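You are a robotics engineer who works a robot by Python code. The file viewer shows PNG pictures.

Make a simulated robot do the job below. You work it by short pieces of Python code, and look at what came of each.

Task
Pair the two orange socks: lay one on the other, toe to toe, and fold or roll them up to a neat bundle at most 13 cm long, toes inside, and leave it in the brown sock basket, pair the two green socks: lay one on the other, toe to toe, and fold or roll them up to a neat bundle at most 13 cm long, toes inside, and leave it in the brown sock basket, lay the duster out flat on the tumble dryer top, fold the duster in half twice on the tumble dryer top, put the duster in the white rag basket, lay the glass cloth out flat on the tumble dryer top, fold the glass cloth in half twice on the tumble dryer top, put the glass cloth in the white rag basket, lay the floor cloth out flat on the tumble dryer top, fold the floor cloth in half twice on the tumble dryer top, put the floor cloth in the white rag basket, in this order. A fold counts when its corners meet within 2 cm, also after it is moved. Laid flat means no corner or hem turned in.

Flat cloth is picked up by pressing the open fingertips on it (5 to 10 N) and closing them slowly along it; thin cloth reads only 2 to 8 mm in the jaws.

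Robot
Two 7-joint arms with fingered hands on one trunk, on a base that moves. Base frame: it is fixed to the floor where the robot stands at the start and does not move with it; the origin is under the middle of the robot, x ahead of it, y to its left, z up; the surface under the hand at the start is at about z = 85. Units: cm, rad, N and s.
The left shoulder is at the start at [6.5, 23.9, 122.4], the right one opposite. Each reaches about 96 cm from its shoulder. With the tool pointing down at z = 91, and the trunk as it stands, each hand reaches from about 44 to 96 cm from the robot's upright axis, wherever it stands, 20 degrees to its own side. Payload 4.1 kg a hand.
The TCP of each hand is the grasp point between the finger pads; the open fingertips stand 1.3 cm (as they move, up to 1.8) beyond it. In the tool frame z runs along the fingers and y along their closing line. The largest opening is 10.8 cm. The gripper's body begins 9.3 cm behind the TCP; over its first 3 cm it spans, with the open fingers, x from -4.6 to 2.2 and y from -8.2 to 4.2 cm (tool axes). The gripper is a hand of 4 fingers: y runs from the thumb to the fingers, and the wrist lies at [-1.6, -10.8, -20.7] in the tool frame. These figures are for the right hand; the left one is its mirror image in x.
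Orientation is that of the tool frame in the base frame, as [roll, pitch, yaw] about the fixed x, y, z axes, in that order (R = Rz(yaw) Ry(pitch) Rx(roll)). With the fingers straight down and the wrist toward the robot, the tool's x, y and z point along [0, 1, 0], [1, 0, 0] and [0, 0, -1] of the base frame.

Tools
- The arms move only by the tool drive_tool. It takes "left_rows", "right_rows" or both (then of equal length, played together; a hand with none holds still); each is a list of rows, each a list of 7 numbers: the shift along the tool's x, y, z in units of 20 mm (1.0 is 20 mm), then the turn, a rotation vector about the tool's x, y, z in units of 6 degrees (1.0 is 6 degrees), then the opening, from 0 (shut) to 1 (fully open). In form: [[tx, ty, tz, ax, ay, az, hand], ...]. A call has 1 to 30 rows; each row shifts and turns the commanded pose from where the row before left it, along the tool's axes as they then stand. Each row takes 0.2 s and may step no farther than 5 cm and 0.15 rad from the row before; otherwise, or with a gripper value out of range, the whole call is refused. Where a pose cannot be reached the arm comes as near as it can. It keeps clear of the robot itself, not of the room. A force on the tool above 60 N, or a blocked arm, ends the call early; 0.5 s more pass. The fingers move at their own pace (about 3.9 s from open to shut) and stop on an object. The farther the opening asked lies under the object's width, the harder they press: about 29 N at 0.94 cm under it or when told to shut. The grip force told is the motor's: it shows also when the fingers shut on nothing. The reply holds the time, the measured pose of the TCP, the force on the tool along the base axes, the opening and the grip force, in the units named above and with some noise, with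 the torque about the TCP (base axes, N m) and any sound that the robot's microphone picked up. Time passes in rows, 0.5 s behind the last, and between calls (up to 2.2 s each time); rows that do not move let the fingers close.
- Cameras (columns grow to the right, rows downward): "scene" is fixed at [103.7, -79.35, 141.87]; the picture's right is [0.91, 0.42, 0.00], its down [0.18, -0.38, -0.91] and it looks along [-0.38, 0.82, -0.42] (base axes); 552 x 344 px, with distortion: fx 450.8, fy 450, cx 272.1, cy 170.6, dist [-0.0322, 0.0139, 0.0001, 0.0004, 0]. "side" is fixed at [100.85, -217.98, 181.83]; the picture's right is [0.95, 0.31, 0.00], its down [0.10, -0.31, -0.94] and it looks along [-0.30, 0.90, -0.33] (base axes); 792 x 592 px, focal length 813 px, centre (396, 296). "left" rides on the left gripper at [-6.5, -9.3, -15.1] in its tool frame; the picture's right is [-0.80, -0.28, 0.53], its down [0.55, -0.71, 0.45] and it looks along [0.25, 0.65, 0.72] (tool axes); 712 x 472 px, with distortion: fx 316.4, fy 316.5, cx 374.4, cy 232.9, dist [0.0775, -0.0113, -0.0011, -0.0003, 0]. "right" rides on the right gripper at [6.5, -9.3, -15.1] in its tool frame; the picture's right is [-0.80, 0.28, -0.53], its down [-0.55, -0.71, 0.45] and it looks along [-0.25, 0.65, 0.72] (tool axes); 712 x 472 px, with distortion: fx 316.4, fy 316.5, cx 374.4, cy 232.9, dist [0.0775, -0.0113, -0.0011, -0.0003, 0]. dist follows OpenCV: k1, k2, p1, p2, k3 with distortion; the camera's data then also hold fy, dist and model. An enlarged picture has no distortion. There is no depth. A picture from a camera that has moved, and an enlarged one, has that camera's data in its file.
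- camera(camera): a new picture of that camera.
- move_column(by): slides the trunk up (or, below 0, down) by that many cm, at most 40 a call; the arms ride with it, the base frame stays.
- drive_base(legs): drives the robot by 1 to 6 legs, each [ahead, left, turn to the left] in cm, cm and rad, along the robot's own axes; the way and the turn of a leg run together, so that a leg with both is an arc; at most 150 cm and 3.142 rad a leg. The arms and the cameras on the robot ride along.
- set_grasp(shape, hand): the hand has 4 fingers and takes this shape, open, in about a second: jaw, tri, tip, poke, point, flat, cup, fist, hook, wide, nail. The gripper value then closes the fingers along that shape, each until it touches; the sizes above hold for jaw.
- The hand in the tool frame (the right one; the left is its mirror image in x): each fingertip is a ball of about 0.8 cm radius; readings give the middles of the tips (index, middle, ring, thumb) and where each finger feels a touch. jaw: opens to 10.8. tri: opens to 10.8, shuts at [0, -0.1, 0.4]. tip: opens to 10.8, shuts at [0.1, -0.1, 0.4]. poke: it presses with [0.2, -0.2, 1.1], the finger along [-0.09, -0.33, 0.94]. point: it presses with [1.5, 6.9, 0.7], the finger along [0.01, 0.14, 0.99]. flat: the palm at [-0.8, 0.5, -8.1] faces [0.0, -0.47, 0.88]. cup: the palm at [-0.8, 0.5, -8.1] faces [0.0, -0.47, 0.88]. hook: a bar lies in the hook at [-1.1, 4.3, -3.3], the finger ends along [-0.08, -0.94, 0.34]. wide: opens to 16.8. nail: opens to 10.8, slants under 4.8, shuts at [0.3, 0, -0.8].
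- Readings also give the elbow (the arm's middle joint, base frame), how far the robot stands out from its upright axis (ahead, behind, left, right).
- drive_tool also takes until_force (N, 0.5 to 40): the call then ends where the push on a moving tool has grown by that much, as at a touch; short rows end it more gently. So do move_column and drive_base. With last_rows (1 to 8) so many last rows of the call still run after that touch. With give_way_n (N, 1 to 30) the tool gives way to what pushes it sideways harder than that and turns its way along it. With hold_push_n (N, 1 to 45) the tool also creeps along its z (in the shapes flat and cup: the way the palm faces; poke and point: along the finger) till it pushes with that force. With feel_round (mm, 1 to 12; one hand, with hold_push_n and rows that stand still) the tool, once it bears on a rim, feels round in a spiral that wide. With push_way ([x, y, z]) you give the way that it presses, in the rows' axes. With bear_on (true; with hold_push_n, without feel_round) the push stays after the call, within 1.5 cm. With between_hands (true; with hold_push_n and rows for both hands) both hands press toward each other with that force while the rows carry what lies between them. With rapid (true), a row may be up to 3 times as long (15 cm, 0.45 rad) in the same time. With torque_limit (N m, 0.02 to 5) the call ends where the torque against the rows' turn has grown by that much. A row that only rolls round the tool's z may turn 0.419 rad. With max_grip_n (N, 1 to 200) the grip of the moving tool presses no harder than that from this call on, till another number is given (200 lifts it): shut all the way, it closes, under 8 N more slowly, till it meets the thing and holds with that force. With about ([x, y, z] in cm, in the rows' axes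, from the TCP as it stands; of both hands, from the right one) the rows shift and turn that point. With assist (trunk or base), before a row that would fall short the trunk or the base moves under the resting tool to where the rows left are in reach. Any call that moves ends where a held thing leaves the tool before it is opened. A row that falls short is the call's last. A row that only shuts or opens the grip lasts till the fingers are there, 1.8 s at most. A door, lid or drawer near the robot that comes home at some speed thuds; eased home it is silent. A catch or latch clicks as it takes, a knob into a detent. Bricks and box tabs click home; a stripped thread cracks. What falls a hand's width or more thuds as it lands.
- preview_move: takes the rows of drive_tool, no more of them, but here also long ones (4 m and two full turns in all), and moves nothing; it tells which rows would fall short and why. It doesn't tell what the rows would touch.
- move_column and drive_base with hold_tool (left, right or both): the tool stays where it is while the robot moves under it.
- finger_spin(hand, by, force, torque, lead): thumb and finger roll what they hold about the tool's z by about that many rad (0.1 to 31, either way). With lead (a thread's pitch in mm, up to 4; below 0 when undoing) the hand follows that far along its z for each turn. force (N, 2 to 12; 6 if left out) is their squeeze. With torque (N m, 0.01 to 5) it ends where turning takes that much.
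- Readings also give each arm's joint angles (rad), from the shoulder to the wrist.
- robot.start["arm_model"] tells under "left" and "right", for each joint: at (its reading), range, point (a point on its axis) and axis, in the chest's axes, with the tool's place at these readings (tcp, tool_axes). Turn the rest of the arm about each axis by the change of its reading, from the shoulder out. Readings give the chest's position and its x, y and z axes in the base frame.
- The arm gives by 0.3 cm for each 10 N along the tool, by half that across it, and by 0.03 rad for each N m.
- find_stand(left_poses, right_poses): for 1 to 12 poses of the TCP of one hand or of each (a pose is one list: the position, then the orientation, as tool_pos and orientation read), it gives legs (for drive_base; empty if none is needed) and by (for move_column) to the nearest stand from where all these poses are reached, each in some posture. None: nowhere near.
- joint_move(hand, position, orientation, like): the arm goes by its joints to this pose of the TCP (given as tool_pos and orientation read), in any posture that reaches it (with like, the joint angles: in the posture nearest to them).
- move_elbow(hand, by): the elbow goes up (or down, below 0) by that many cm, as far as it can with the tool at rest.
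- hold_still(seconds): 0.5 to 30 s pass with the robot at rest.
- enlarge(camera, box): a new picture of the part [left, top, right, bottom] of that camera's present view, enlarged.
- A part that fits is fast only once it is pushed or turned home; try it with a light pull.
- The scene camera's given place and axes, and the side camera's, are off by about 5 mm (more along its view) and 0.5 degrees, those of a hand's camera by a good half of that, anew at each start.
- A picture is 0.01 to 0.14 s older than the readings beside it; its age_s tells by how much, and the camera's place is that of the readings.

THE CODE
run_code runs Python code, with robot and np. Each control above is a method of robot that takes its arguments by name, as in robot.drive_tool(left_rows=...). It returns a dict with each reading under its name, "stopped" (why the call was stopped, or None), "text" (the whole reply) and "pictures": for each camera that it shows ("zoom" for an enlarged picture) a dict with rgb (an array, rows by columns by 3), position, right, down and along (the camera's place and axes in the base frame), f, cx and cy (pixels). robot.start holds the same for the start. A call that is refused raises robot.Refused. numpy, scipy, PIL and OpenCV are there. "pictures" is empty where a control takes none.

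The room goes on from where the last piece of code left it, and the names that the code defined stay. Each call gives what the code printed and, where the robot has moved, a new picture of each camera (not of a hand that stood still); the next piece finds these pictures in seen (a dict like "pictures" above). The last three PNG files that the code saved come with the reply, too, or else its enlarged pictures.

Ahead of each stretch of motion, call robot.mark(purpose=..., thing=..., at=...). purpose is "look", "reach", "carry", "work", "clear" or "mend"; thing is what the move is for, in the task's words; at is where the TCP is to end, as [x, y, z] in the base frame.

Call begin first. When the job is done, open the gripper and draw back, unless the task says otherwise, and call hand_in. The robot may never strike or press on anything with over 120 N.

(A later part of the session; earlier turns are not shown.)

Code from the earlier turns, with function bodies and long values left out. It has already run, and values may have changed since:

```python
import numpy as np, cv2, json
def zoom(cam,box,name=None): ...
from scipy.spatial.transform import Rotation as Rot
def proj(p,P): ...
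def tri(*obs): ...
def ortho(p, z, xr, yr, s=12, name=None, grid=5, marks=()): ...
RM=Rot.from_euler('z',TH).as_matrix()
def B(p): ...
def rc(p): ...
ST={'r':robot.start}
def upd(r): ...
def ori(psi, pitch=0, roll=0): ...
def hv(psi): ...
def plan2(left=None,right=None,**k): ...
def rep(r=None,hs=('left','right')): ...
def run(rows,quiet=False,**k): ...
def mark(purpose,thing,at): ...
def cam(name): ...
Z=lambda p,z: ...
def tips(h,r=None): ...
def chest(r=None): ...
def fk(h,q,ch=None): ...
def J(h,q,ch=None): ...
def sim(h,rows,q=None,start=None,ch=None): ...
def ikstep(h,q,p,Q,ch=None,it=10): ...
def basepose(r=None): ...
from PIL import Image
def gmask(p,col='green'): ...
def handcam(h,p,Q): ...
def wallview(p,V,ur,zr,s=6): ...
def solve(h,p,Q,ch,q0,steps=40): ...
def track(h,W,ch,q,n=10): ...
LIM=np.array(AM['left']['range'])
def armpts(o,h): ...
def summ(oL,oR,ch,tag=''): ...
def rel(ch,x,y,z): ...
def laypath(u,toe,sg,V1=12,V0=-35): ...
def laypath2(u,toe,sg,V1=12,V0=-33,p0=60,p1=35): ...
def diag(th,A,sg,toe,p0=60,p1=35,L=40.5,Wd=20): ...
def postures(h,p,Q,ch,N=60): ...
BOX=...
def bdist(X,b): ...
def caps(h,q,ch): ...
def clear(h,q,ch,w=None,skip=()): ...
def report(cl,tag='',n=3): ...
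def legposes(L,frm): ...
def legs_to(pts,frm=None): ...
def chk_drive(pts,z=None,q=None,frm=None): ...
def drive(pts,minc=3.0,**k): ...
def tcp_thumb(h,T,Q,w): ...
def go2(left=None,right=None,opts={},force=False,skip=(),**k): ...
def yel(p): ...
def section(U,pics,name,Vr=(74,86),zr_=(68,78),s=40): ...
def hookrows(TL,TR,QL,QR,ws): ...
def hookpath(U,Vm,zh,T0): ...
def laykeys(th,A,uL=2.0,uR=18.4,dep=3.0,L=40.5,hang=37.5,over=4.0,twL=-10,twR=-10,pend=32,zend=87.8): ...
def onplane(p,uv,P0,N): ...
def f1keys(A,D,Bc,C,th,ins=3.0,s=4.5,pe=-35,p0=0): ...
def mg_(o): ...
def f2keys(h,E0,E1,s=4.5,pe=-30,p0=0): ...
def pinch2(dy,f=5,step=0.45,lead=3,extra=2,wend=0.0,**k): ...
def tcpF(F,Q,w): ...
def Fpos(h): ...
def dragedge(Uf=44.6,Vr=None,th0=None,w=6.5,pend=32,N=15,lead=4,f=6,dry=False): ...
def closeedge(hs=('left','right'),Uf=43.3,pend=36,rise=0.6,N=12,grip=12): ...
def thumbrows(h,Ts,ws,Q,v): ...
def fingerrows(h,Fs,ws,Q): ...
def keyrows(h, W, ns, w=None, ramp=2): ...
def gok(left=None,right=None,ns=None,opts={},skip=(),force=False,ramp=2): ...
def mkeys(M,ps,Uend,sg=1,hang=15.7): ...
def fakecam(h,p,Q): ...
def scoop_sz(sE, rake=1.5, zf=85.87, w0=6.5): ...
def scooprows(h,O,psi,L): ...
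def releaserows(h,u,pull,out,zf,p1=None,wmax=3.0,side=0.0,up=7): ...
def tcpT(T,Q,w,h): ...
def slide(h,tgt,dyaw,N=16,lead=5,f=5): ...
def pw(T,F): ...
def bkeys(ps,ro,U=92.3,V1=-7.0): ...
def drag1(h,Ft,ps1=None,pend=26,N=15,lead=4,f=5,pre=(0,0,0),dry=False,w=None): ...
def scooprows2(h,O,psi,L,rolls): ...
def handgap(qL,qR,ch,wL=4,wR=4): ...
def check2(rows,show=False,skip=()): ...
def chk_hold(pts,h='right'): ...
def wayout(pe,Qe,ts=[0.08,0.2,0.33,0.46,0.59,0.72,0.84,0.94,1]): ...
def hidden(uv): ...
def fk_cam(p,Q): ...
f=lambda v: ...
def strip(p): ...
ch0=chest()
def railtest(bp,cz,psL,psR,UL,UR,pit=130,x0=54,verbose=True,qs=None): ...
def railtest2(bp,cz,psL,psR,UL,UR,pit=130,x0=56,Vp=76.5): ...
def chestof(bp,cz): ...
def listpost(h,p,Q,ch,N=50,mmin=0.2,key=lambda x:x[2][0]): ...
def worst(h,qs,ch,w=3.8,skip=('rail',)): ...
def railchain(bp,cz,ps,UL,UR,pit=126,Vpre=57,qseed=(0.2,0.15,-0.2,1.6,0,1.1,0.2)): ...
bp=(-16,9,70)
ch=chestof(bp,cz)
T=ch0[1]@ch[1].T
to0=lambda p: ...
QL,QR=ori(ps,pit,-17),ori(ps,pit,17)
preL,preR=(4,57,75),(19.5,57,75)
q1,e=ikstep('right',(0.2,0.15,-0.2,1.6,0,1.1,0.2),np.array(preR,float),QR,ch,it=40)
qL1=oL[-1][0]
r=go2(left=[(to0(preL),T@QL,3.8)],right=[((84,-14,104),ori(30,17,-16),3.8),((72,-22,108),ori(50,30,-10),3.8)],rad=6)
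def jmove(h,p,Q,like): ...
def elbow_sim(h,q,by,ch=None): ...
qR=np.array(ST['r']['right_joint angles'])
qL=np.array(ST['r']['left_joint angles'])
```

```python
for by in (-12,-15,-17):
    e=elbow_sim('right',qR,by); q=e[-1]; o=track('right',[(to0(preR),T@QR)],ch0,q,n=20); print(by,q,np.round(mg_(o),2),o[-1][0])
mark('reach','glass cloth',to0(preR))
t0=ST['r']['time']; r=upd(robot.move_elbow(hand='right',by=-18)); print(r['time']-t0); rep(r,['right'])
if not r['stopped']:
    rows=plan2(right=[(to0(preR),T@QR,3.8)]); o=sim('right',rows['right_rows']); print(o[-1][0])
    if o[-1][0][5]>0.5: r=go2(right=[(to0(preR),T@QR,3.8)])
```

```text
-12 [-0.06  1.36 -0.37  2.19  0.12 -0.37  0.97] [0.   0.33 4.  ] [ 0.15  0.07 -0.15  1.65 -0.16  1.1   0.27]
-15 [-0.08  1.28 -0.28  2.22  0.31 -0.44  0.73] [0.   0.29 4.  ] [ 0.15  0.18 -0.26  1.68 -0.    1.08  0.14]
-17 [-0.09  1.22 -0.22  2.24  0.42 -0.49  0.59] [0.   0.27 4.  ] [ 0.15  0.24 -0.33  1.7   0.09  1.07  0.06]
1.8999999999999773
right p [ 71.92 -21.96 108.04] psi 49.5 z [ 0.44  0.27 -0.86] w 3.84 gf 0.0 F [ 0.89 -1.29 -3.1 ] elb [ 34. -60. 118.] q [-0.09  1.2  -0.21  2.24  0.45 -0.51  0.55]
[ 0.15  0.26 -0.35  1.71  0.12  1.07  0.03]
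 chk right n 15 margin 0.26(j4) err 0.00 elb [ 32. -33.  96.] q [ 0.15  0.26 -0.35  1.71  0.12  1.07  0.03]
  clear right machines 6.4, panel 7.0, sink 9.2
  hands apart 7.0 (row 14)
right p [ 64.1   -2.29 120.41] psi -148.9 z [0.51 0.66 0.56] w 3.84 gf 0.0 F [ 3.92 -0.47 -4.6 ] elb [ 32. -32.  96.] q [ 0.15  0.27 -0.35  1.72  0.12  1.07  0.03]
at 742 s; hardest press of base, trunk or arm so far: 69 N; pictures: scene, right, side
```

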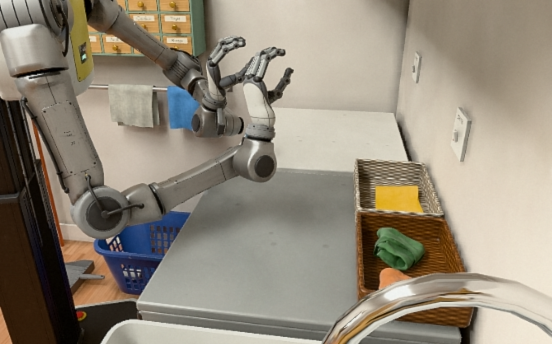

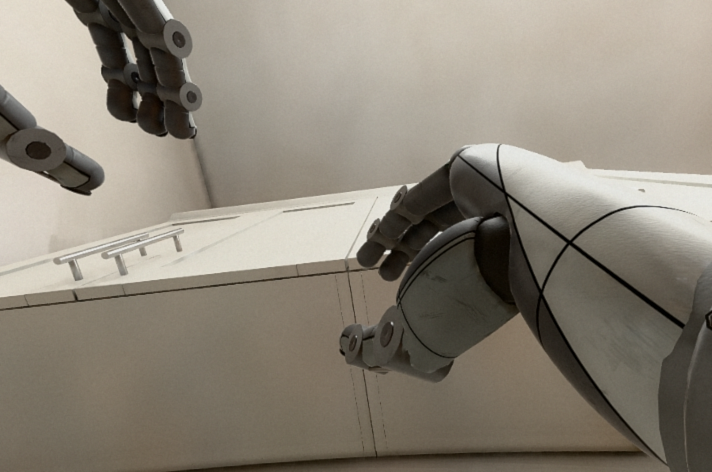

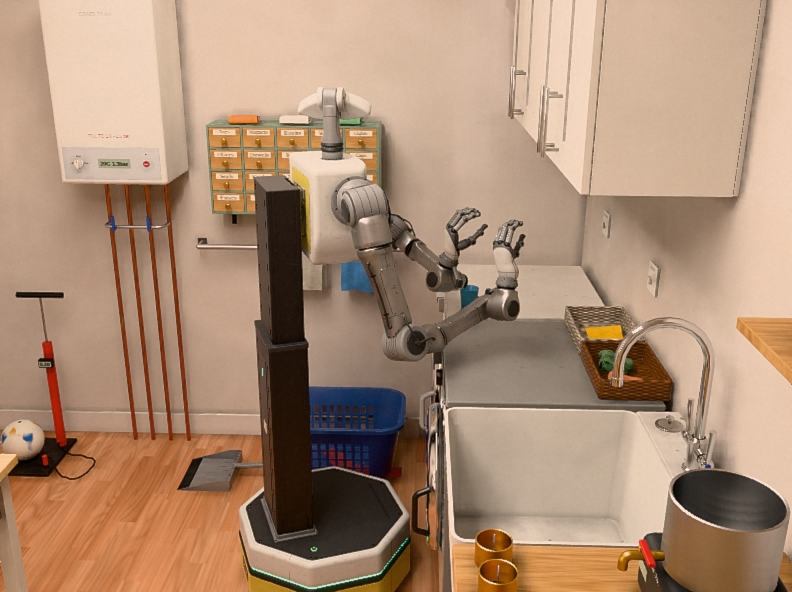

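```python
mark('reach','glass cloth',(12,57,120))
ok=drive([(-16,8.5,70)])
if ok:
    rep(); z=chest()[0][2]
    for h in ('left','right'):
        q=np.array(ST['r'][h+'_joint angles']); c0,C=chest(); report([clear(h,q,(Z(c0,zz),C)) for zz in np.linspace(z,87,12)],h)
```

```text
clear left cabinet 4.5, cup 6.0, machines 8.8
  clear right cup 0.2, machines 6.2, panel 6.6
  base U max 4.5 V max 8.5
NOT DRIVEN
at 742 s; hardest press of base, trunk or arm so far: 69 N; pictures: none, as the robot has not moved
```

```python
for via in ((-8,-6,36),(-10,-4,42),(-12,-3,48)): print(via); chk_drive([via,(-16,8.5,70)])
ok=drive([(-11,-4,45),(-16,8.5,70)],minc=4)
if ok:
    rep(); z=chest()[0][2]; print(z)
    for h in ('left','right'):
        q=np.array(ST['r'][h+'_joint angles']); c0,C=chest(); report([clear(h,q,(Z(c0,zz),C)) for zz in np.linspace(z,87,12)],h)
```

```text
(-8, -6, 36)
  clear left cabinet 5.5, cup 7.7, machines 8.8
  clear right cup 2.7, machines 6.5, panel 7.1
  base U max 4.5 V max 8.5
(-10, -4, 42)
  clear left cabinet 5.5, cup 7.5, machines 8.8
  clear right cup 3.4, machines 6.5, panel 7.1
  base U max 4.5 V max 8.5
(-12, -3, 48)
  clear left cabinet 5.5, cup 7.3, machines 8.8
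  clear right cup 4.6, machines 6.4, panel 7.0
  base U max 4.4 V max 8.5
  clear left cabinet 5.5, cup 7.4, machines 8.8
  clear right cup 4.0, machines 6.4, panel 7.0
  base U max 4.4 V max 8.5
base [-16.1   8.1  69.9] 3.3 s None
left p [  3.58  56.52 120.44] psi -100.0 z [0.42 0.71 0.56] w 3.75 gf 0.0 F [-2.06 -4.41  1.2 ] elb [-37.  54. 109.] q [ 0.78  0.48 -1.35  1.59 -2.02 -1.55  1.92]
right p [ 19.05  56.53 120.41] psi -100.8 z [-0.16  0.81  0.56] w 3.84 gf 0.1 F [ 1.17  0.09 -2.7 ] elb [20. 12. 96.] q [ 0.15  0.27 -0.35  1.71  0.12  1.08  0.02]
132.76999999999998
  clear left cabinet 5.6, brackets 13.1, boiler 13.5
  clear right hwash 5.3, doors 5.3, panel 6.8
at 746 s; hardest press of base, trunk or arm so far: 69 N; pictures: scene, right, left, side
```

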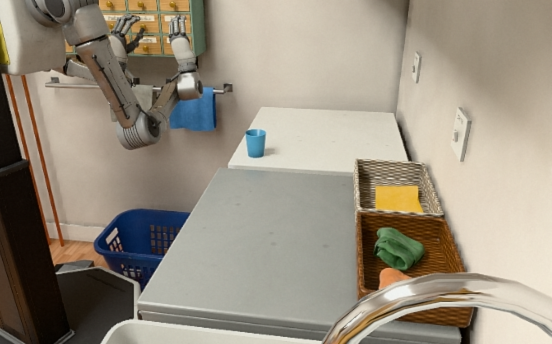

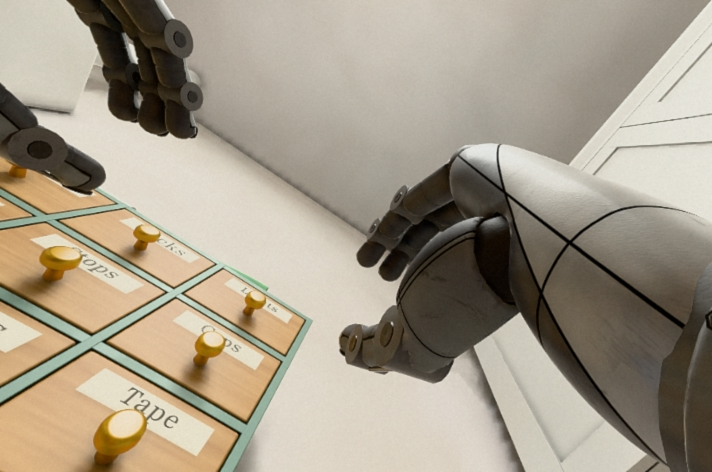

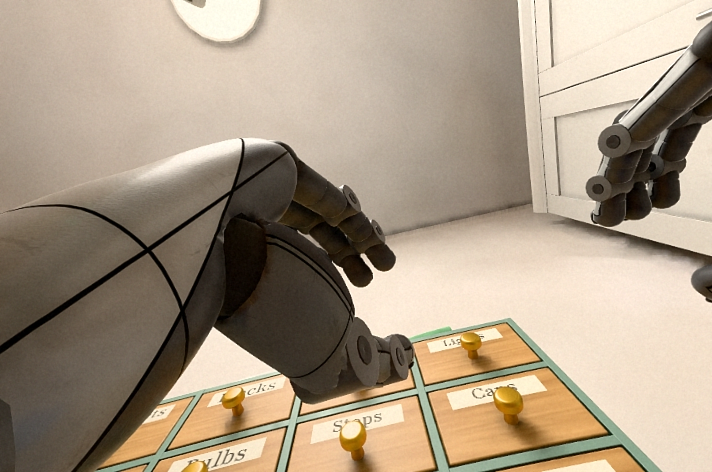

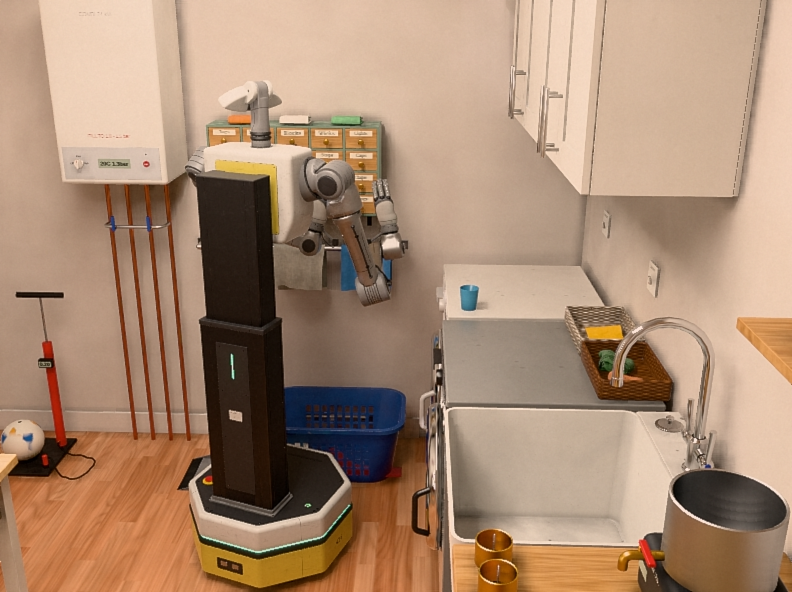

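```python
mark('reach','glass cloth',(12,57,74.5))
t0=ST['r']['time']; r=upd(robot.move_column(by=-40)); print(r['stopped'],r['time']-t0)
if not r['stopped']:
    r=upd(robot.move_column(by=-6)); print(r['stopped'],r['time']-t0,chest()[0])
    if not r['stopped']:
        H1={h:cam(h) for h in ('left','right')}
        mark('reach','glass cloth',(12,70,67))
        r=go2(left=[((4,70,67.5),QL,3.8)],right=[((19.5,70,67.5),QR,3.8)],skip=('rail',))
        H2={h:cam(h) for h in ('left','right')}
        Image.fromarray(np.vstack([np.hstack([H1['left']['rgb'],H1['right']['rgb']]),np.hstack([H2['left']['rgb'],H2['right']['rgb']])])).save('a.png')
```

```text
None 5.300000000000068
None 6.600000000000023 [-16.08   8.8   86.74]
 chk left n 7 margin 0.31(j6) err 0.00 elb [-33.  55.  64.] q [ 0.83  0.4  -1.3   1.03 -1.99 -1.7   2.37]
  clear left laundry 7.7, wallL 18.8, brackets 27.7
 chk right n 7 margin 0.57(j2) err 0.00 elb [19. 27. 55.] q [ 0.52  0.17 -0.43  0.98  0.21  1.44 -0.01]
  clear right doors 5.0, hwash 5.3, laundry 7.6
  hands apart 6.9 (row 6)
left p [ 4.18 70.13 67.45] psi -100.0 z [0.42 0.71 0.56] w 3.75 gf 0.0 F [ 0.68 -2.78  1.9 ] elb [-33.  55.  63.] q [ 0.82  0.39 -1.29  1.02 -2.   -1.7   2.37]
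right p [19.55 70.14 67.27] psi -100.1 z [-0.15  0.81  0.56] w 3.84 gf 0.1 F [-0.95  1.82 -5.4 ] elb [19. 27. 55.] q [ 0.53  0.16 -0.43  0.97  0.2   1.44 -0.01]
at 755 s; hardest press of base, trunk or arm so far: 69 N; pictures: scene, right, left, side, a.png
```

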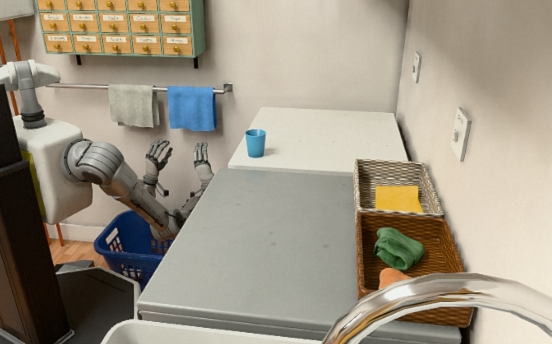

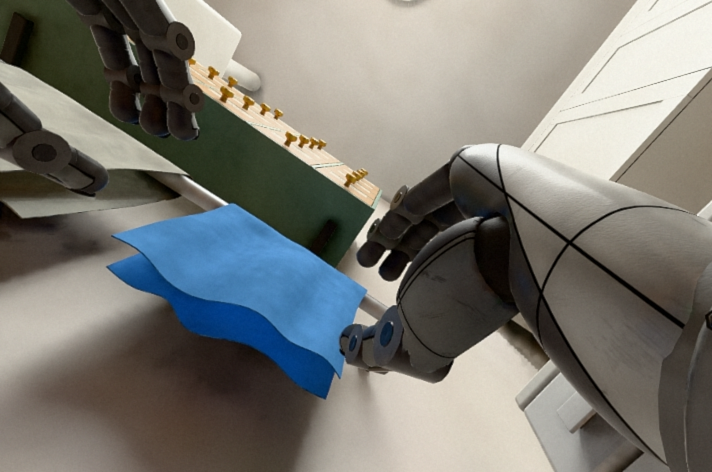

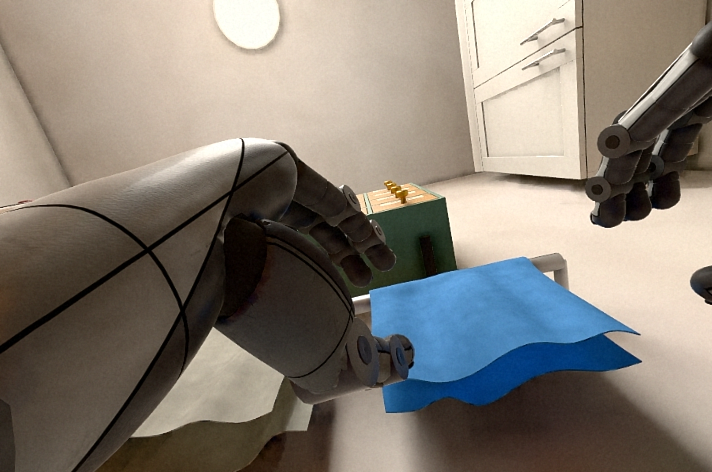

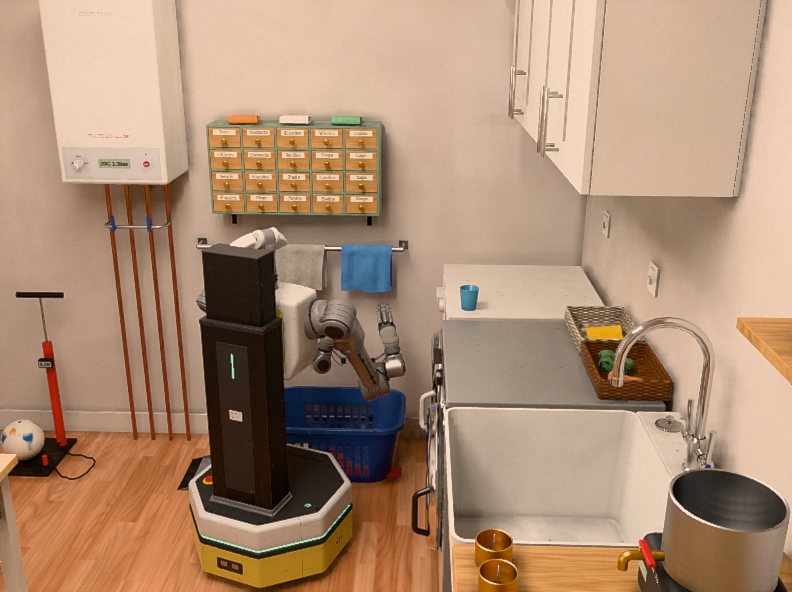

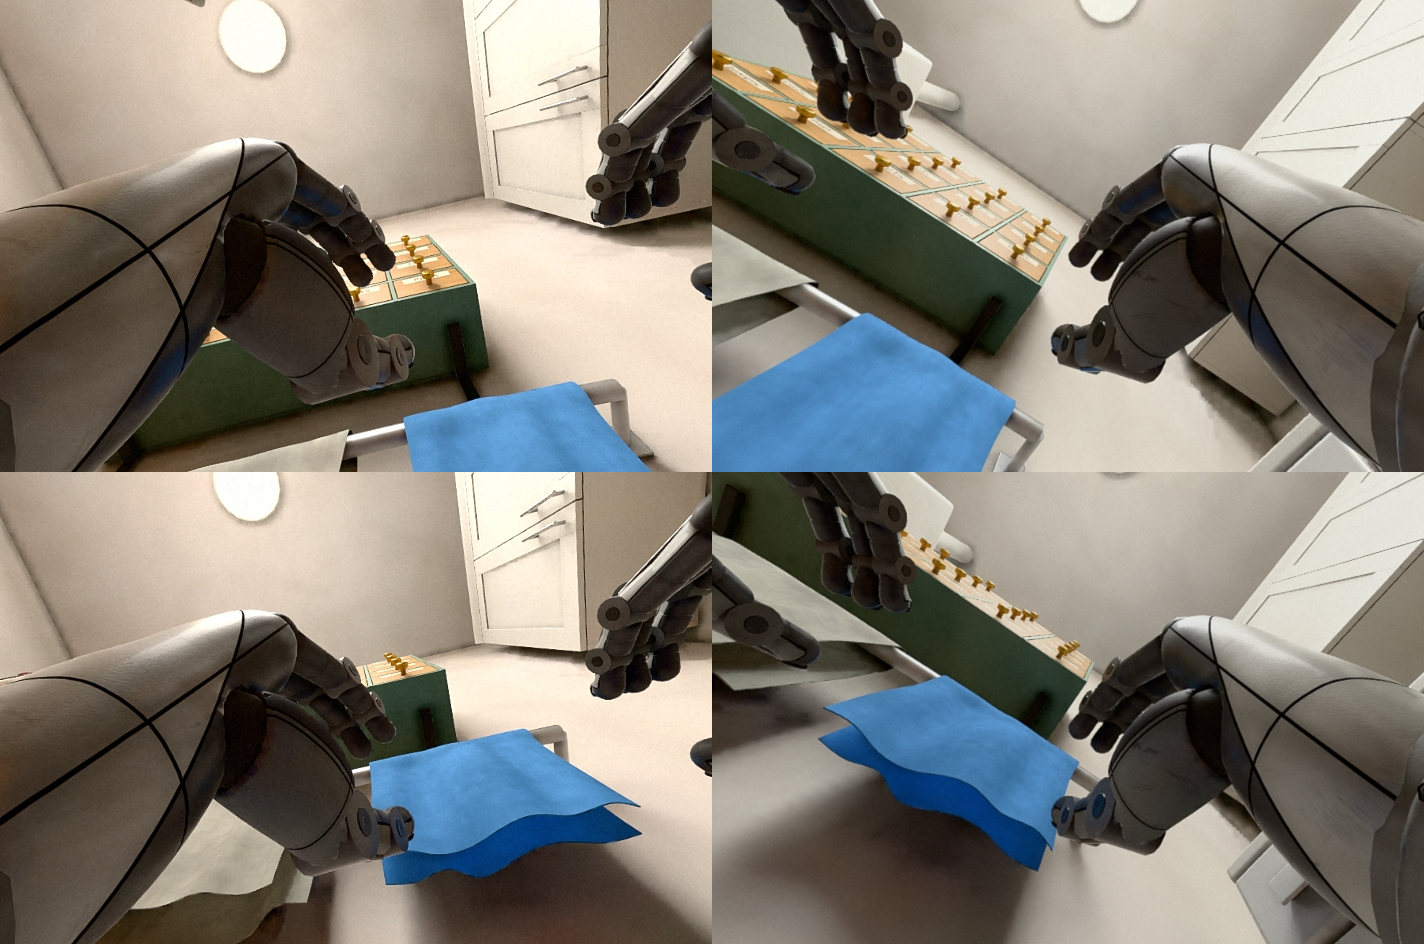

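```python
def dens(P,n=12):
    P=np.array(P,float); return np.vstack([np.linspace(P[i],P[i+1],n,endpoint=False) for i in range(len(P)-1)]+[P[-1:]])
def curve3d(pa,ca,pb,cb):
    out=[]; D=dens(cb)
    for k,uv in enumerate(ca):
        best=[]
        for j,w in enumerate(D):
            X,e=tri((pa,uv),(pb,w)); best.append((e[0]+0.03*abs(X[2]-73),X,e[0]))
        b=min(best,key=lambda x:x[0]); out.append(np.r_[b[1],b[2]])
    return np.array(out)
Lc,Rc_=H2['left'],H2['right']
print('FR',tri((Lc,(640,335)),(Rc_,(339,378)))); print('BR',tri((Lc,(641,362)),(Rc_,(326,398)))); print('BL',tri((Lc,(386,412)),(Rc_,(107,267))))
Image.fromarray(np.vstack([np.hstack([ortho(p,z,(-2,26),(72,88),26,grid=2) for p in (Lc,Rc_) for z in (72.5,73.5)])])).save('a.png')
zl_=rc(zoom('left',[370,300,660,430],'b.png')); zr_=rc(zoom('right',[95,215,355,410],'c.png'))
```

```text
FR (array([21.67, 78.69, 70.67]), [0.3, 0.3])
BR (array([21.85, 81.11, 71.01]), [0.39, 0.39])
BL (array([ 2.51, 81.85, 72.42]), [0.28, 0.28])
at 755 s; hardest press of base, trunk or arm so far: 69 N; pictures: a.png, b.png, c.png
```

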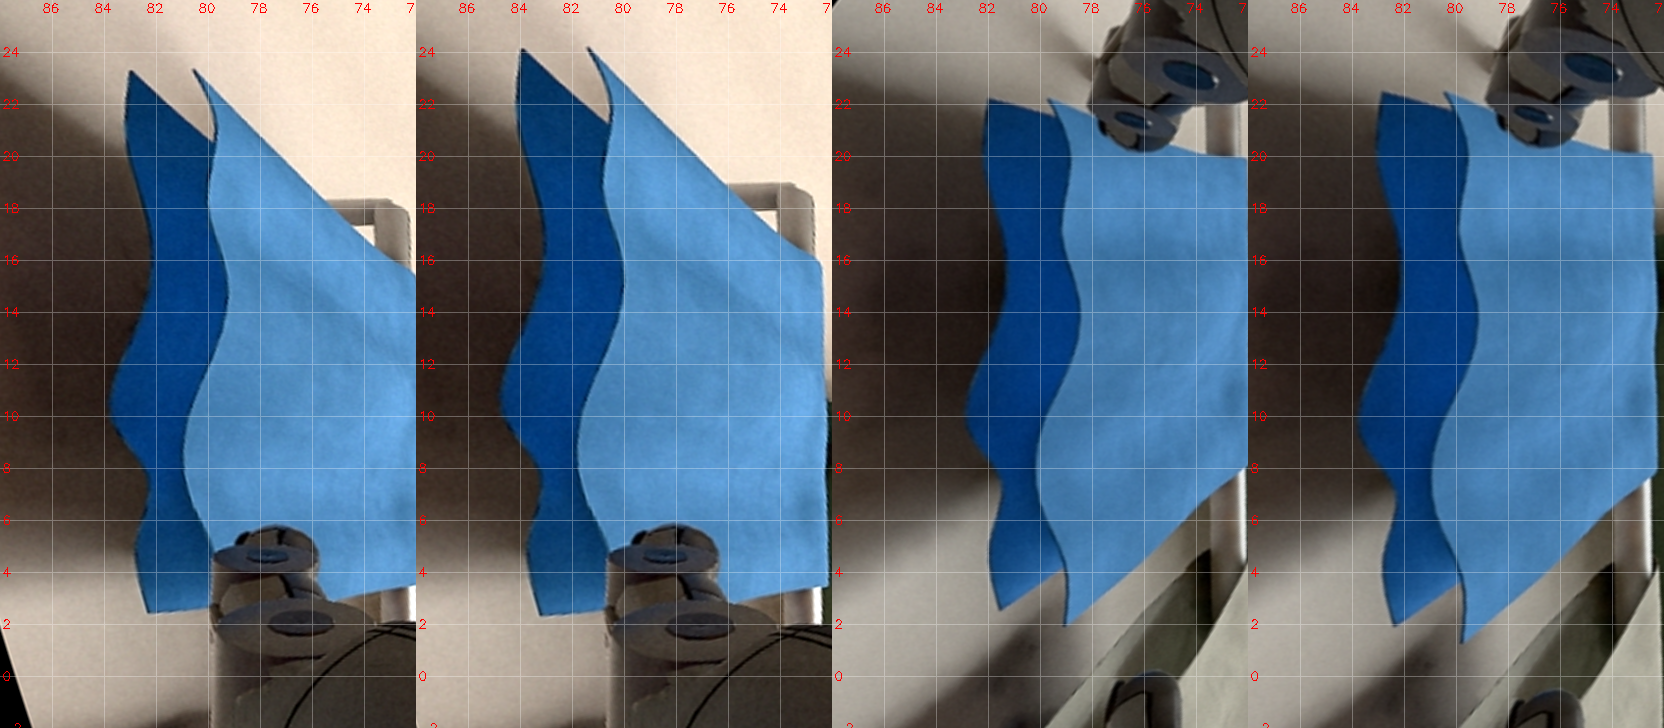

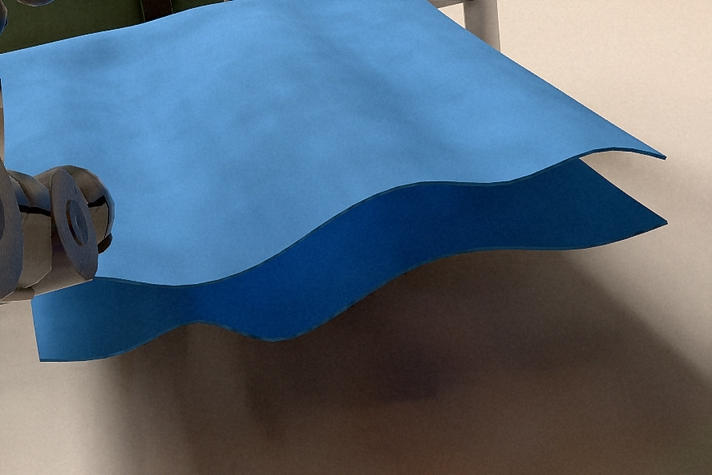

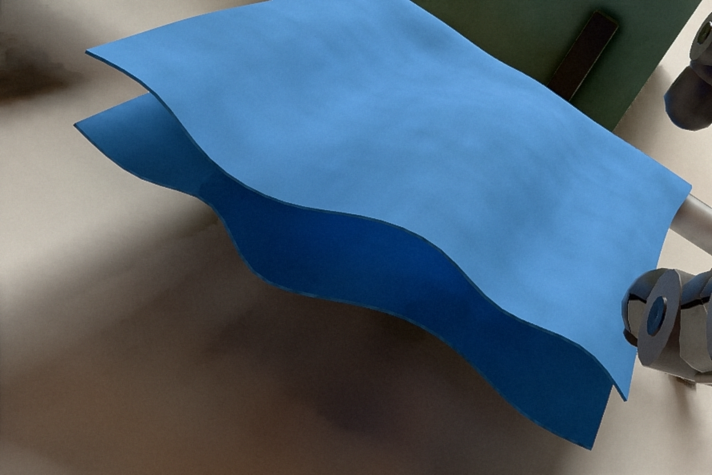

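```python
print(Lc['position'],Rc_['position'])
a=rc(zoom('scene',[155,75,235,140],'a.png')); b=rc(zoom('side',[330,235,405,300],'b.png')); print(a['rgb'].shape,b['rgb'].shape)
print('FR',tri((zl_,(665,157)),(zr_,(625,401))),'BR',tri((zl_,(667,223)),(zr_,(591,449))),'BL',tri((zl_,(40,361)),(zr_,(74,125))))
```

```text
[ 4.67 62.15 50.38] [16.4  62.86 50.13]
(347, 552, 3) (592, 792, 3)
FR (array([21.79, 78.78, 70.78]), [0.28, 0.28]) BR (array([21.87, 81.1 , 70.95]), [0.34, 0.34]) BL (array([ 2.49, 81.83, 72.36]), [0.3, 0.3])
at 755 s; hardest press of base, trunk or arm so far: 69 N; pictures: a.png, b.png
```

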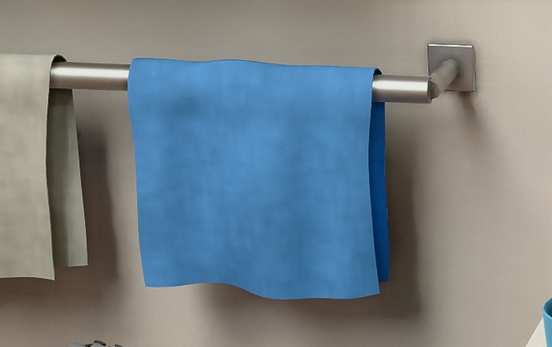

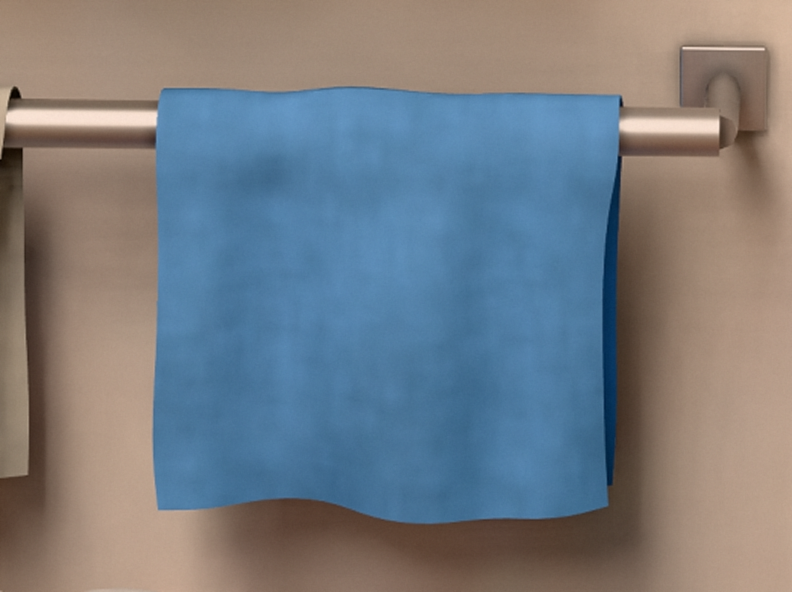

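```python
print('FL R+scene',tri((zr_,(86,51)),(a,(146,287))),' R+side',tri((zr_,(86,51)),(b,(159,510))))
print('FR R+scene',tri((zr_,(625,401)),(a,(379,293))),' L+scene',tri((zl_,(665,157)),(a,(379,293))),' R+side',tri((zr_,(625,401)),(b,(608,506))))
print('BR R+scene',tri((zr_,(591,449)),(a,(388,281))),' L+scene',tri((zl_,(667,223)),(a,(388,281))))
# check the hand cameras on the other hand's fingertips and on the rail's end
tL,tR=tips('left'),tips('right'); print(tL,tR); print('L tips in R cam',proj(Rc_,tL).round(0),'R tips in L cam',proj(Lc,tR).round(0))
im=Rc_['rgb'].copy()
for u in proj(Rc_,tL): cv2.circle(im,tuple(u.round().astype(int)),3,(255,0,0),-1)
for u in proj(Rc_,tR): cv2.circle(im,tuple(u.round().astype(int)),3,(0,255,0),-1)
im2=Lc['rgb'].copy()
for u in proj(Lc,tR): cv2.circle(im2,tuple(u.round().astype(int)),3,(255,0,0),-1)
for u in proj(Lc,tL): cv2.circle(im2,tuple(u.round().astype(int)),3,(0,255,0),-1)
Image.fromarray(np.hstack([im2,im])).save('a.png')
```

```text
FL R+scene (array([ 2.07, 79.06, 72.48]), [0.1, 0.1])  R+side (array([ 1.33, 79.92, 73.72]), [0.15, 0.15])
FR R+scene (array([22.42, 80.02, 72.84]), [0.11, 0.11])  L+scene (array([22.76, 80.3 , 72.43]), [0.41, 0.41])  R+side (array([22.2 , 80.74, 73.92]), [0.38, 0.38])
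BR R+scene (array([22.52, 82.5 , 73.05]), [0.12, 0.12])  L+scene (array([22.85, 82.87, 72.6 ]), [0.43, 0.43])
[[ 4.9  68.52 69.7 ]
 [ 3.2  69.43 70.03]
 [ 1.43 69.7  70.08]
 [ 4.33 71.98 65.47]] [[18.42 68.96 69.52]
 [20.18 69.05 69.82]
 [21.9  68.7  70.03]
 [20.06 72.02 65.25]]
L tips in R cam [[184. 131.]
 [155. 128.]
 [126. 115.]
 [ 85. 178.]] R tips in L cam [[593. 214.]
 [618. 208.]
 [643. 196.]
 [695. 279.]]
at 755 s; hardest press of base, trunk or arm so far: 69 N; pictures: a.png
```

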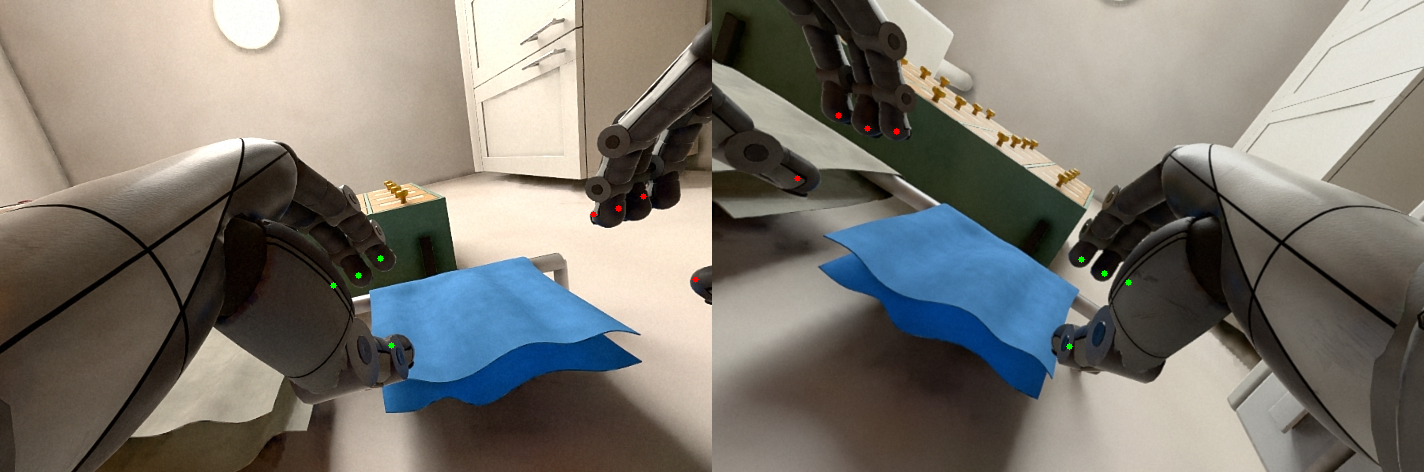

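```python
def hookall(UL,UR,VmL,VmR,zL,zR):
    Ts={}
    for h,U,Vm,zh in (('left',UL,VmL,zL),('right',UR,VmR,zR)):
        T0=tips(h)[3]; T1=np.array([U,Vm-3,zh-3.3]); Ts[h]=[T0+(T1-T0)*t for t in (0.15,0.42,0.72)]+hookpath(U,Vm,zh,T1-[0,0.6,0.3])
    ws=[3.8]*11+list(np.linspace(3.8,0,7)[1:])+[0,0]
    return hookrows(Ts['left'],Ts['right'],QL,QR,ws)
rows=hookall(4.5,20.0,80.5,80.5,72.6,72.4); print(len(rows['left_rows']))
ok=check2(rows,skip=('rail',)); t=robot.preview_move(**rows)['text']; print(t[:40])
if ok and 'every row' in t:
    mark('reach','glass cloth',(12,79,76)); r=run(rows,max_grip_n=12); print(tips('left'),tips('right'))
    a=rc(zoom('scene',[150,75,240,160],'a.png')); zl_=rc(zoom('left',[300,200,560,400],'b.png')); zr_=rc(zoom('right',[200,190,460,400],'c.png'))
```

```text
19
 chk left n 19 margin 0.32(j6) err 0.00 elb [-33.  58.  69.] q [ 0.96  0.46 -1.22  0.97 -1.91 -1.58  2.5 ]
  clear left laundry 8.2, wallL 10.1, brackets 17.9
 chk right n 19 margin 0.48(j6) err 0.00 elb [19. 35. 62.] q [ 0.79  0.14 -0.41  0.78  0.27  1.38  0.01]
  clear right doors 4.6, hwash 6.4, laundry 8.0
  hands apart 6.8 (row 5)
every row is in reach
left fingertips at
left p [ 4.38 78.61 76.16] psi -100.3 z [0.43 0.71 0.56] w 0.0 gf 12.1 F [ 1.08 -3.21  2.3 ] elb [-33.  58.  69.] q [ 0.96  0.46 -1.22  0.97 -1.92 -1.57  2.5 ]
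right p [19.95 78.64 75.94] psi -100.2 z [-0.15  0.81  0.56] w 0.0 gf 11.7 F [-0.28  0.49 -3.1 ] elb [19. 35. 62.] q [ 0.78  0.14 -0.4   0.79  0.26  1.38  0.02]
[[ 5.39 78.5  76.52]
 [ 3.64 79.16 76.8 ]
 [ 1.9  79.66 76.73]
 [ 4.75 79.45 75.46]] [[18.92 78.83 76.18]
 [20.76 79.12 76.63]
 [22.57 78.79 76.48]
 [19.91 79.56 75.43]]
at 760 s; hardest press of base, trunk or arm so far: 69 N; pictures: scene, right, left, side, a.png, b.png, c.png
```

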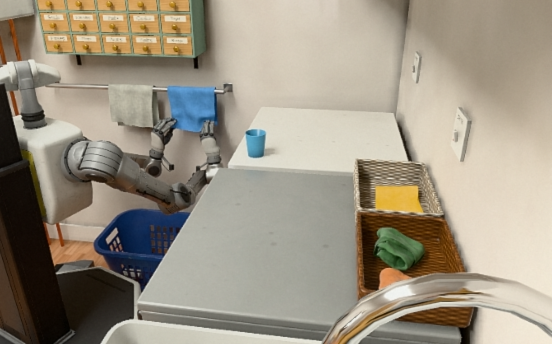

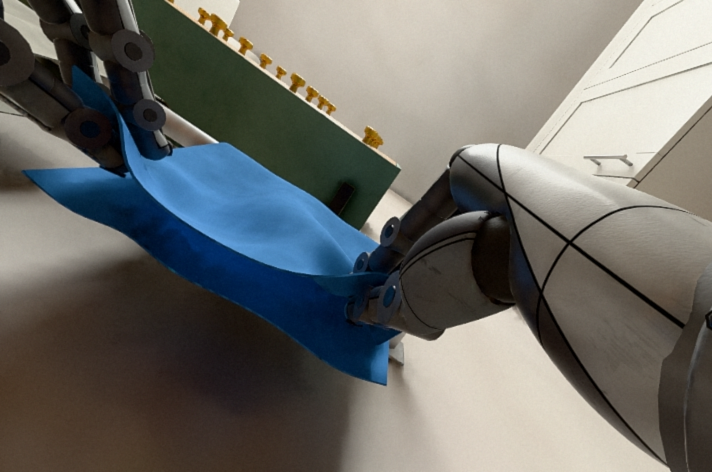

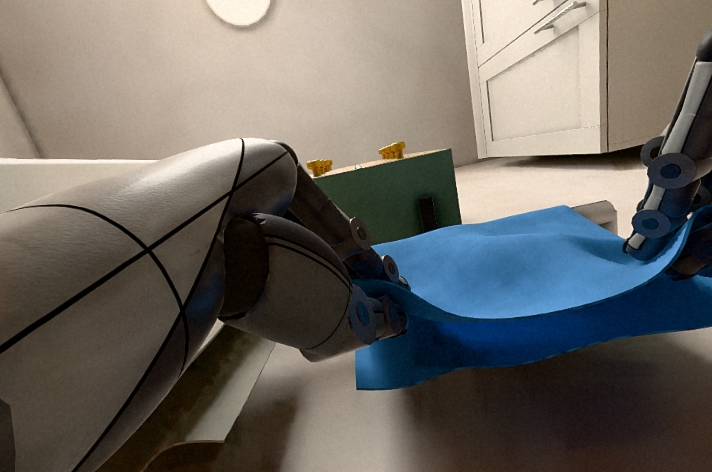

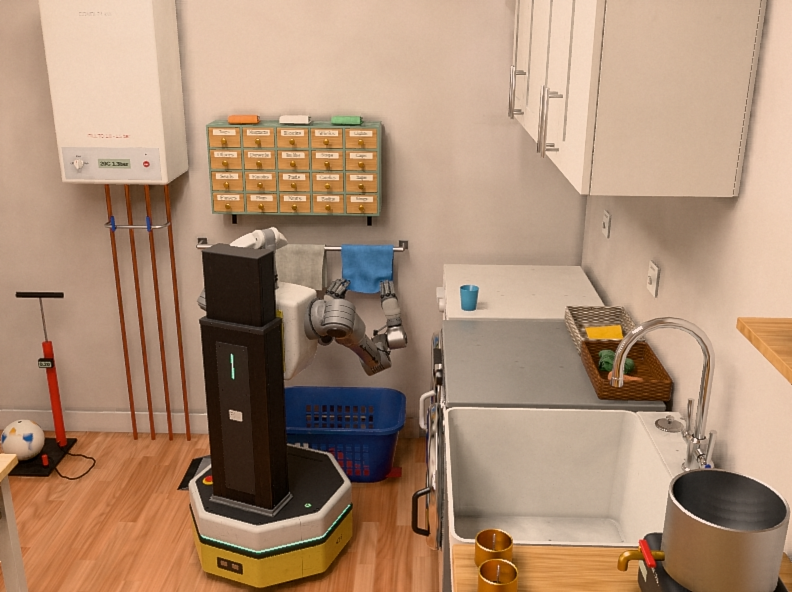

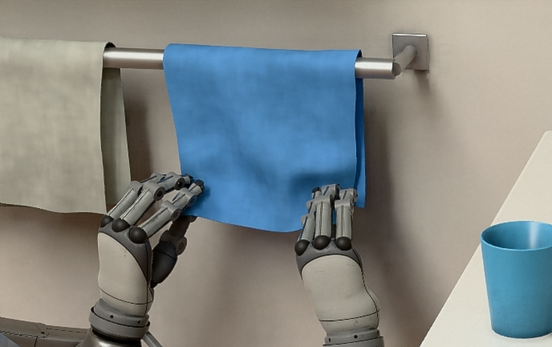

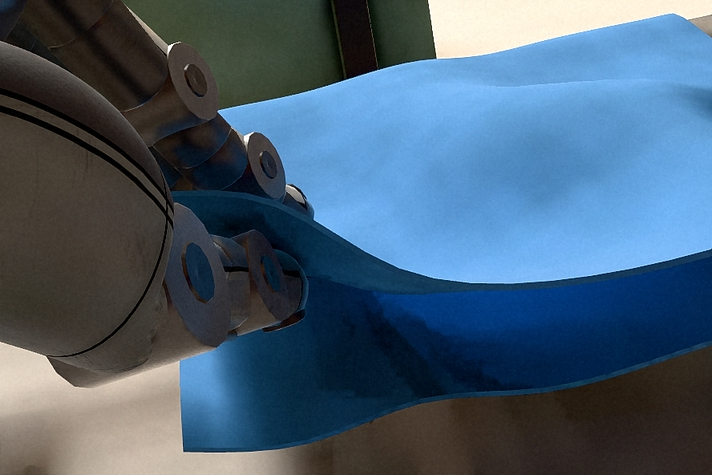

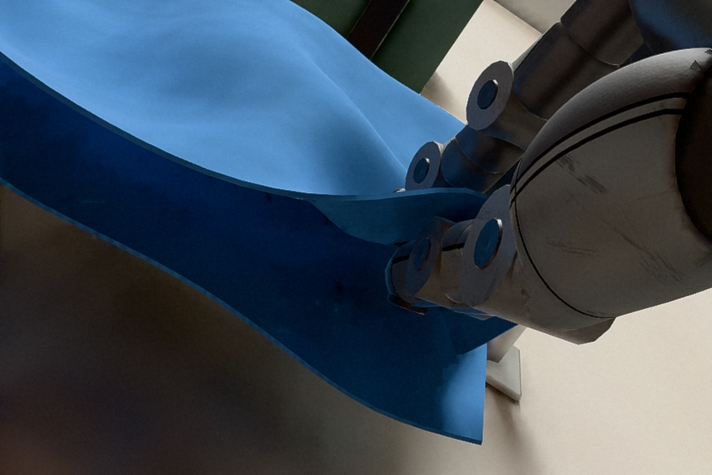

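```python
_rail=BOX.pop('rail')
mark('carry','glass cloth',(7,36,76))
ok=drive([(-24,-34,67)],minc=3)
BOX['rail']=_rail; rep()
```

```text
clear left wallL 13.7, laundry 16.6, brackets 20.2
  clear right doors 4.4, hwash 4.6, machines 9.4
  base U max -16.4 V max 6.0
base [-24.3 -33.7  66.8] 3.7 s None
left p [ 0.01 35.3  76.09] psi -103.3 z [0.46 0.68 0.56] w 0.0 gf 12.0 F [-0.75 -3.42 -0.2 ] elb [-38.  17.  69.] q [ 0.96  0.46 -1.22  0.97 -1.92 -1.57  2.5 ]
right p [15.58 34.44 75.99] psi -103.2 z [-0.11  0.82  0.56] w 0.0 gf 12.3 F [ 0.77  1.65 -3.2 ] elb [12. -9. 62.] q [ 0.78  0.14 -0.4   0.8   0.26  1.37  0.02]
at 764 s; hardest press of base, trunk or arm so far: 69 N; pictures: scene, right, left, side
```

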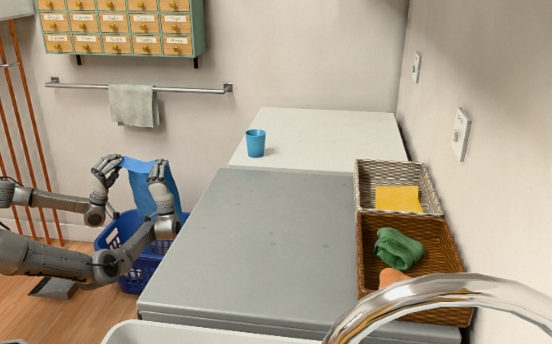

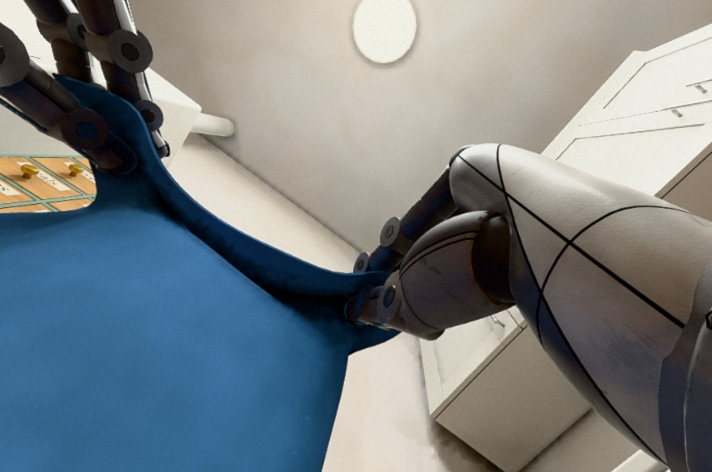

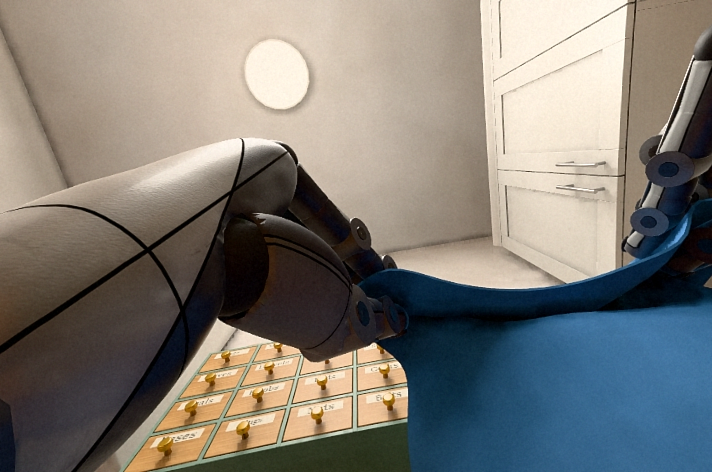

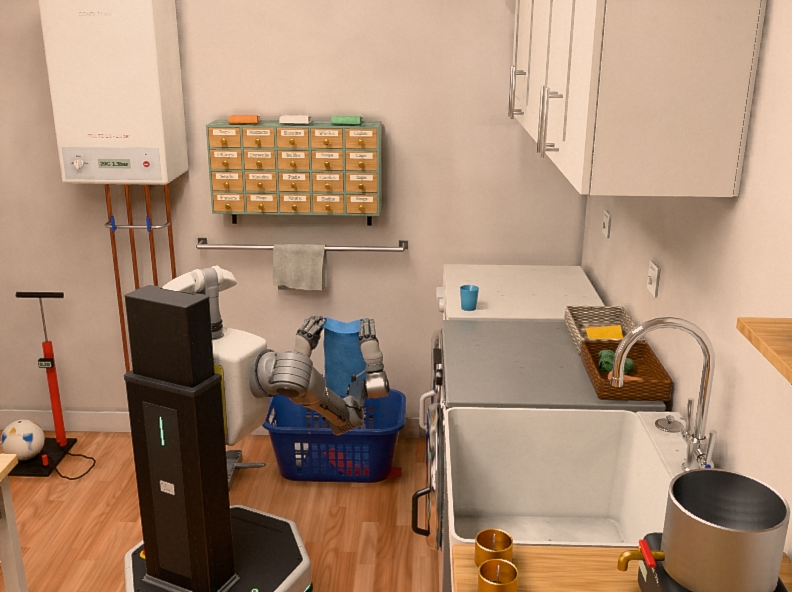

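```python
mark('carry','glass cloth',(7.8,35,116))
r=upd(robot.move_column(by=40)); print(r['stopped'],chest()[0]); rep()
c2=chest(); hd=basepose()[2]; qL=np.array(ST['r']['left_joint angles']); qR=np.array(ST['r']['right_joint angles'])
def laysim(bp3,A,th=70,bys=(0,8,16,24),x=64,tw=(-6,-6),psi_rel=8):
    c3=chestof(bp3,c2[0][2]); K=laykeys(th,A,uL=2.4,uR=18.3,dep=3.7,L=39,hang=35,over=5.5,twL=tw[0],twR=tw[1],zend=88.2)
    n=hv(hd+psi_rel+6-90); m=rel(c2,x,0,128)
    for h,s,rr,q in (('left',-7.9,-17,qL),('right',7.9,17,qR)):
        o=track(h,[(m+n*s,ori(hd+psi_rel,66,rr))],c2,q,n=12); print(h,'swing',np.round(mg_(o),2),o[-1][0],o[-1][1][3].round(0))
        for by in (bys if h=='right' else (0,)):
            q2=elbow_sim(h,o[-1][0],by,c2)[-1] if by else o[-1][0]
            o2=track(h,K[h],c3,q2,n=8); print('   by',by,'at base',worst(h,[q2],c3),'lay',np.round(mg_(o2),2),[x[1][3].round(0).tolist() for x in o2[7::16]],worst(h,[x[0] for x in o2],c3),o2[7][0],o2[-1][0])
laysim((-2,-52,45),(46.7,-26.9))
```

```text
None [-24.04 -33.02 126.74]
left p [  0.01  35.34 116.03] psi -103.4 z [0.46 0.68 0.56] w 0.0 gf 12.1 F [-0.21 -4.09  0.5 ] elb [-39.  17. 109.] q [ 0.96  0.46 -1.22  0.97 -1.92 -1.58  2.5 ]
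right p [ 15.62  34.5  115.89] psi -103.2 z [-0.11  0.82  0.56] w 0.0 gf 12.2 F [ 0.5   0.69 -6.  ] elb [ 12.  -9. 101.] q [ 0.78  0.14 -0.4   0.81  0.27  1.37  0.01]
left swing [0.   0.23 4.  ] [ 0.89  0.7  -0.94  2.29 -0.54 -1.4   1.41] [-48.  18. 111.]
   by 0 at base [('cupboard', 30.4), ('machines', 41.1)] lay [0.   0.32 2.  ] [[14.0, -3.0, 116.0], [11.0, -8.0, 105.0], [7.0, -21.0, 95.0]] [('machines', 6.4), ('sink', 8.2)] [ 1.22  0.27 -1.01  0.99 -0.62 -0.97  1.81] [ 0.57 -0.08 -1.29  1.4  -0.72 -1.53  1.81]
right swing [0.   0.28 4.  ] [ 0.57  0.   -0.2   2.24  0.01 -0.95  0.27] [  7. -14.  96.]
   by 0 at base [('sink', 1.8), ('machines', 4.9)] lay [0.   0.39 4.  ] [[52.0, -41.0, 118.0], [51.0, -58.0, 103.0], [43.0, -78.0, 99.0]] [('sink', 1.4), ('machines', 4.6)] [ 1.19  0.4  -0.12  0.78  1.68 -0.47 -0.94] [ 0.08  0.77 -0.22  1.86  1.16 -0.51 -0.14]
   by 8 at base [('sink', 7.6), ('tap', 12.9)] lay [0.   0.46 4.  ] [[52.0, -41.0, 120.0], [54.0, -60.0, 108.0], [49.0, -80.0, 107.0]] [('sink', 3.9), ('tap', 5.1)] [ 1.25  0.48 -0.91  0.52  0.24  0.41  1.12] [ 0.22  1.06 -0.74  1.68  0.04  0.05  1.2 ]
   by 16 at base [('tap', 6.9), ('cupboard', 15.1)] lay [0.   0.31 4.  ] [[51.0, -39.0, 120.0], [53.0, -59.0, 106.0], [48.0, -80.0, 106.0]] [('sink', 3.9), ('tap', 6.1)] [ 1.25  0.38 -0.53  0.35 -0.31  0.52  1.31] [ 0.2   1.01 -0.64  1.57 -0.52  0.17  1.71]
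   by 24 at base [('tap', 4.1), ('cupboard', 15.1)] lay [0.   0.21 4.  ] [[50.0, -37.0, 121.0], [51.0, -57.0, 103.0], [46.0, -78.0, 102.0]] [('sink', 3.9), ('tap', 4.2)] [ 1.28  0.31 -0.1   0.25 -0.79  0.61  1.36] [ 0.14  0.86 -0.37  1.48 -1.09  0.38  2.13]
at 770 s; hardest press of base, trunk or arm so far: 69 N; pictures: scene, right, left, side
```

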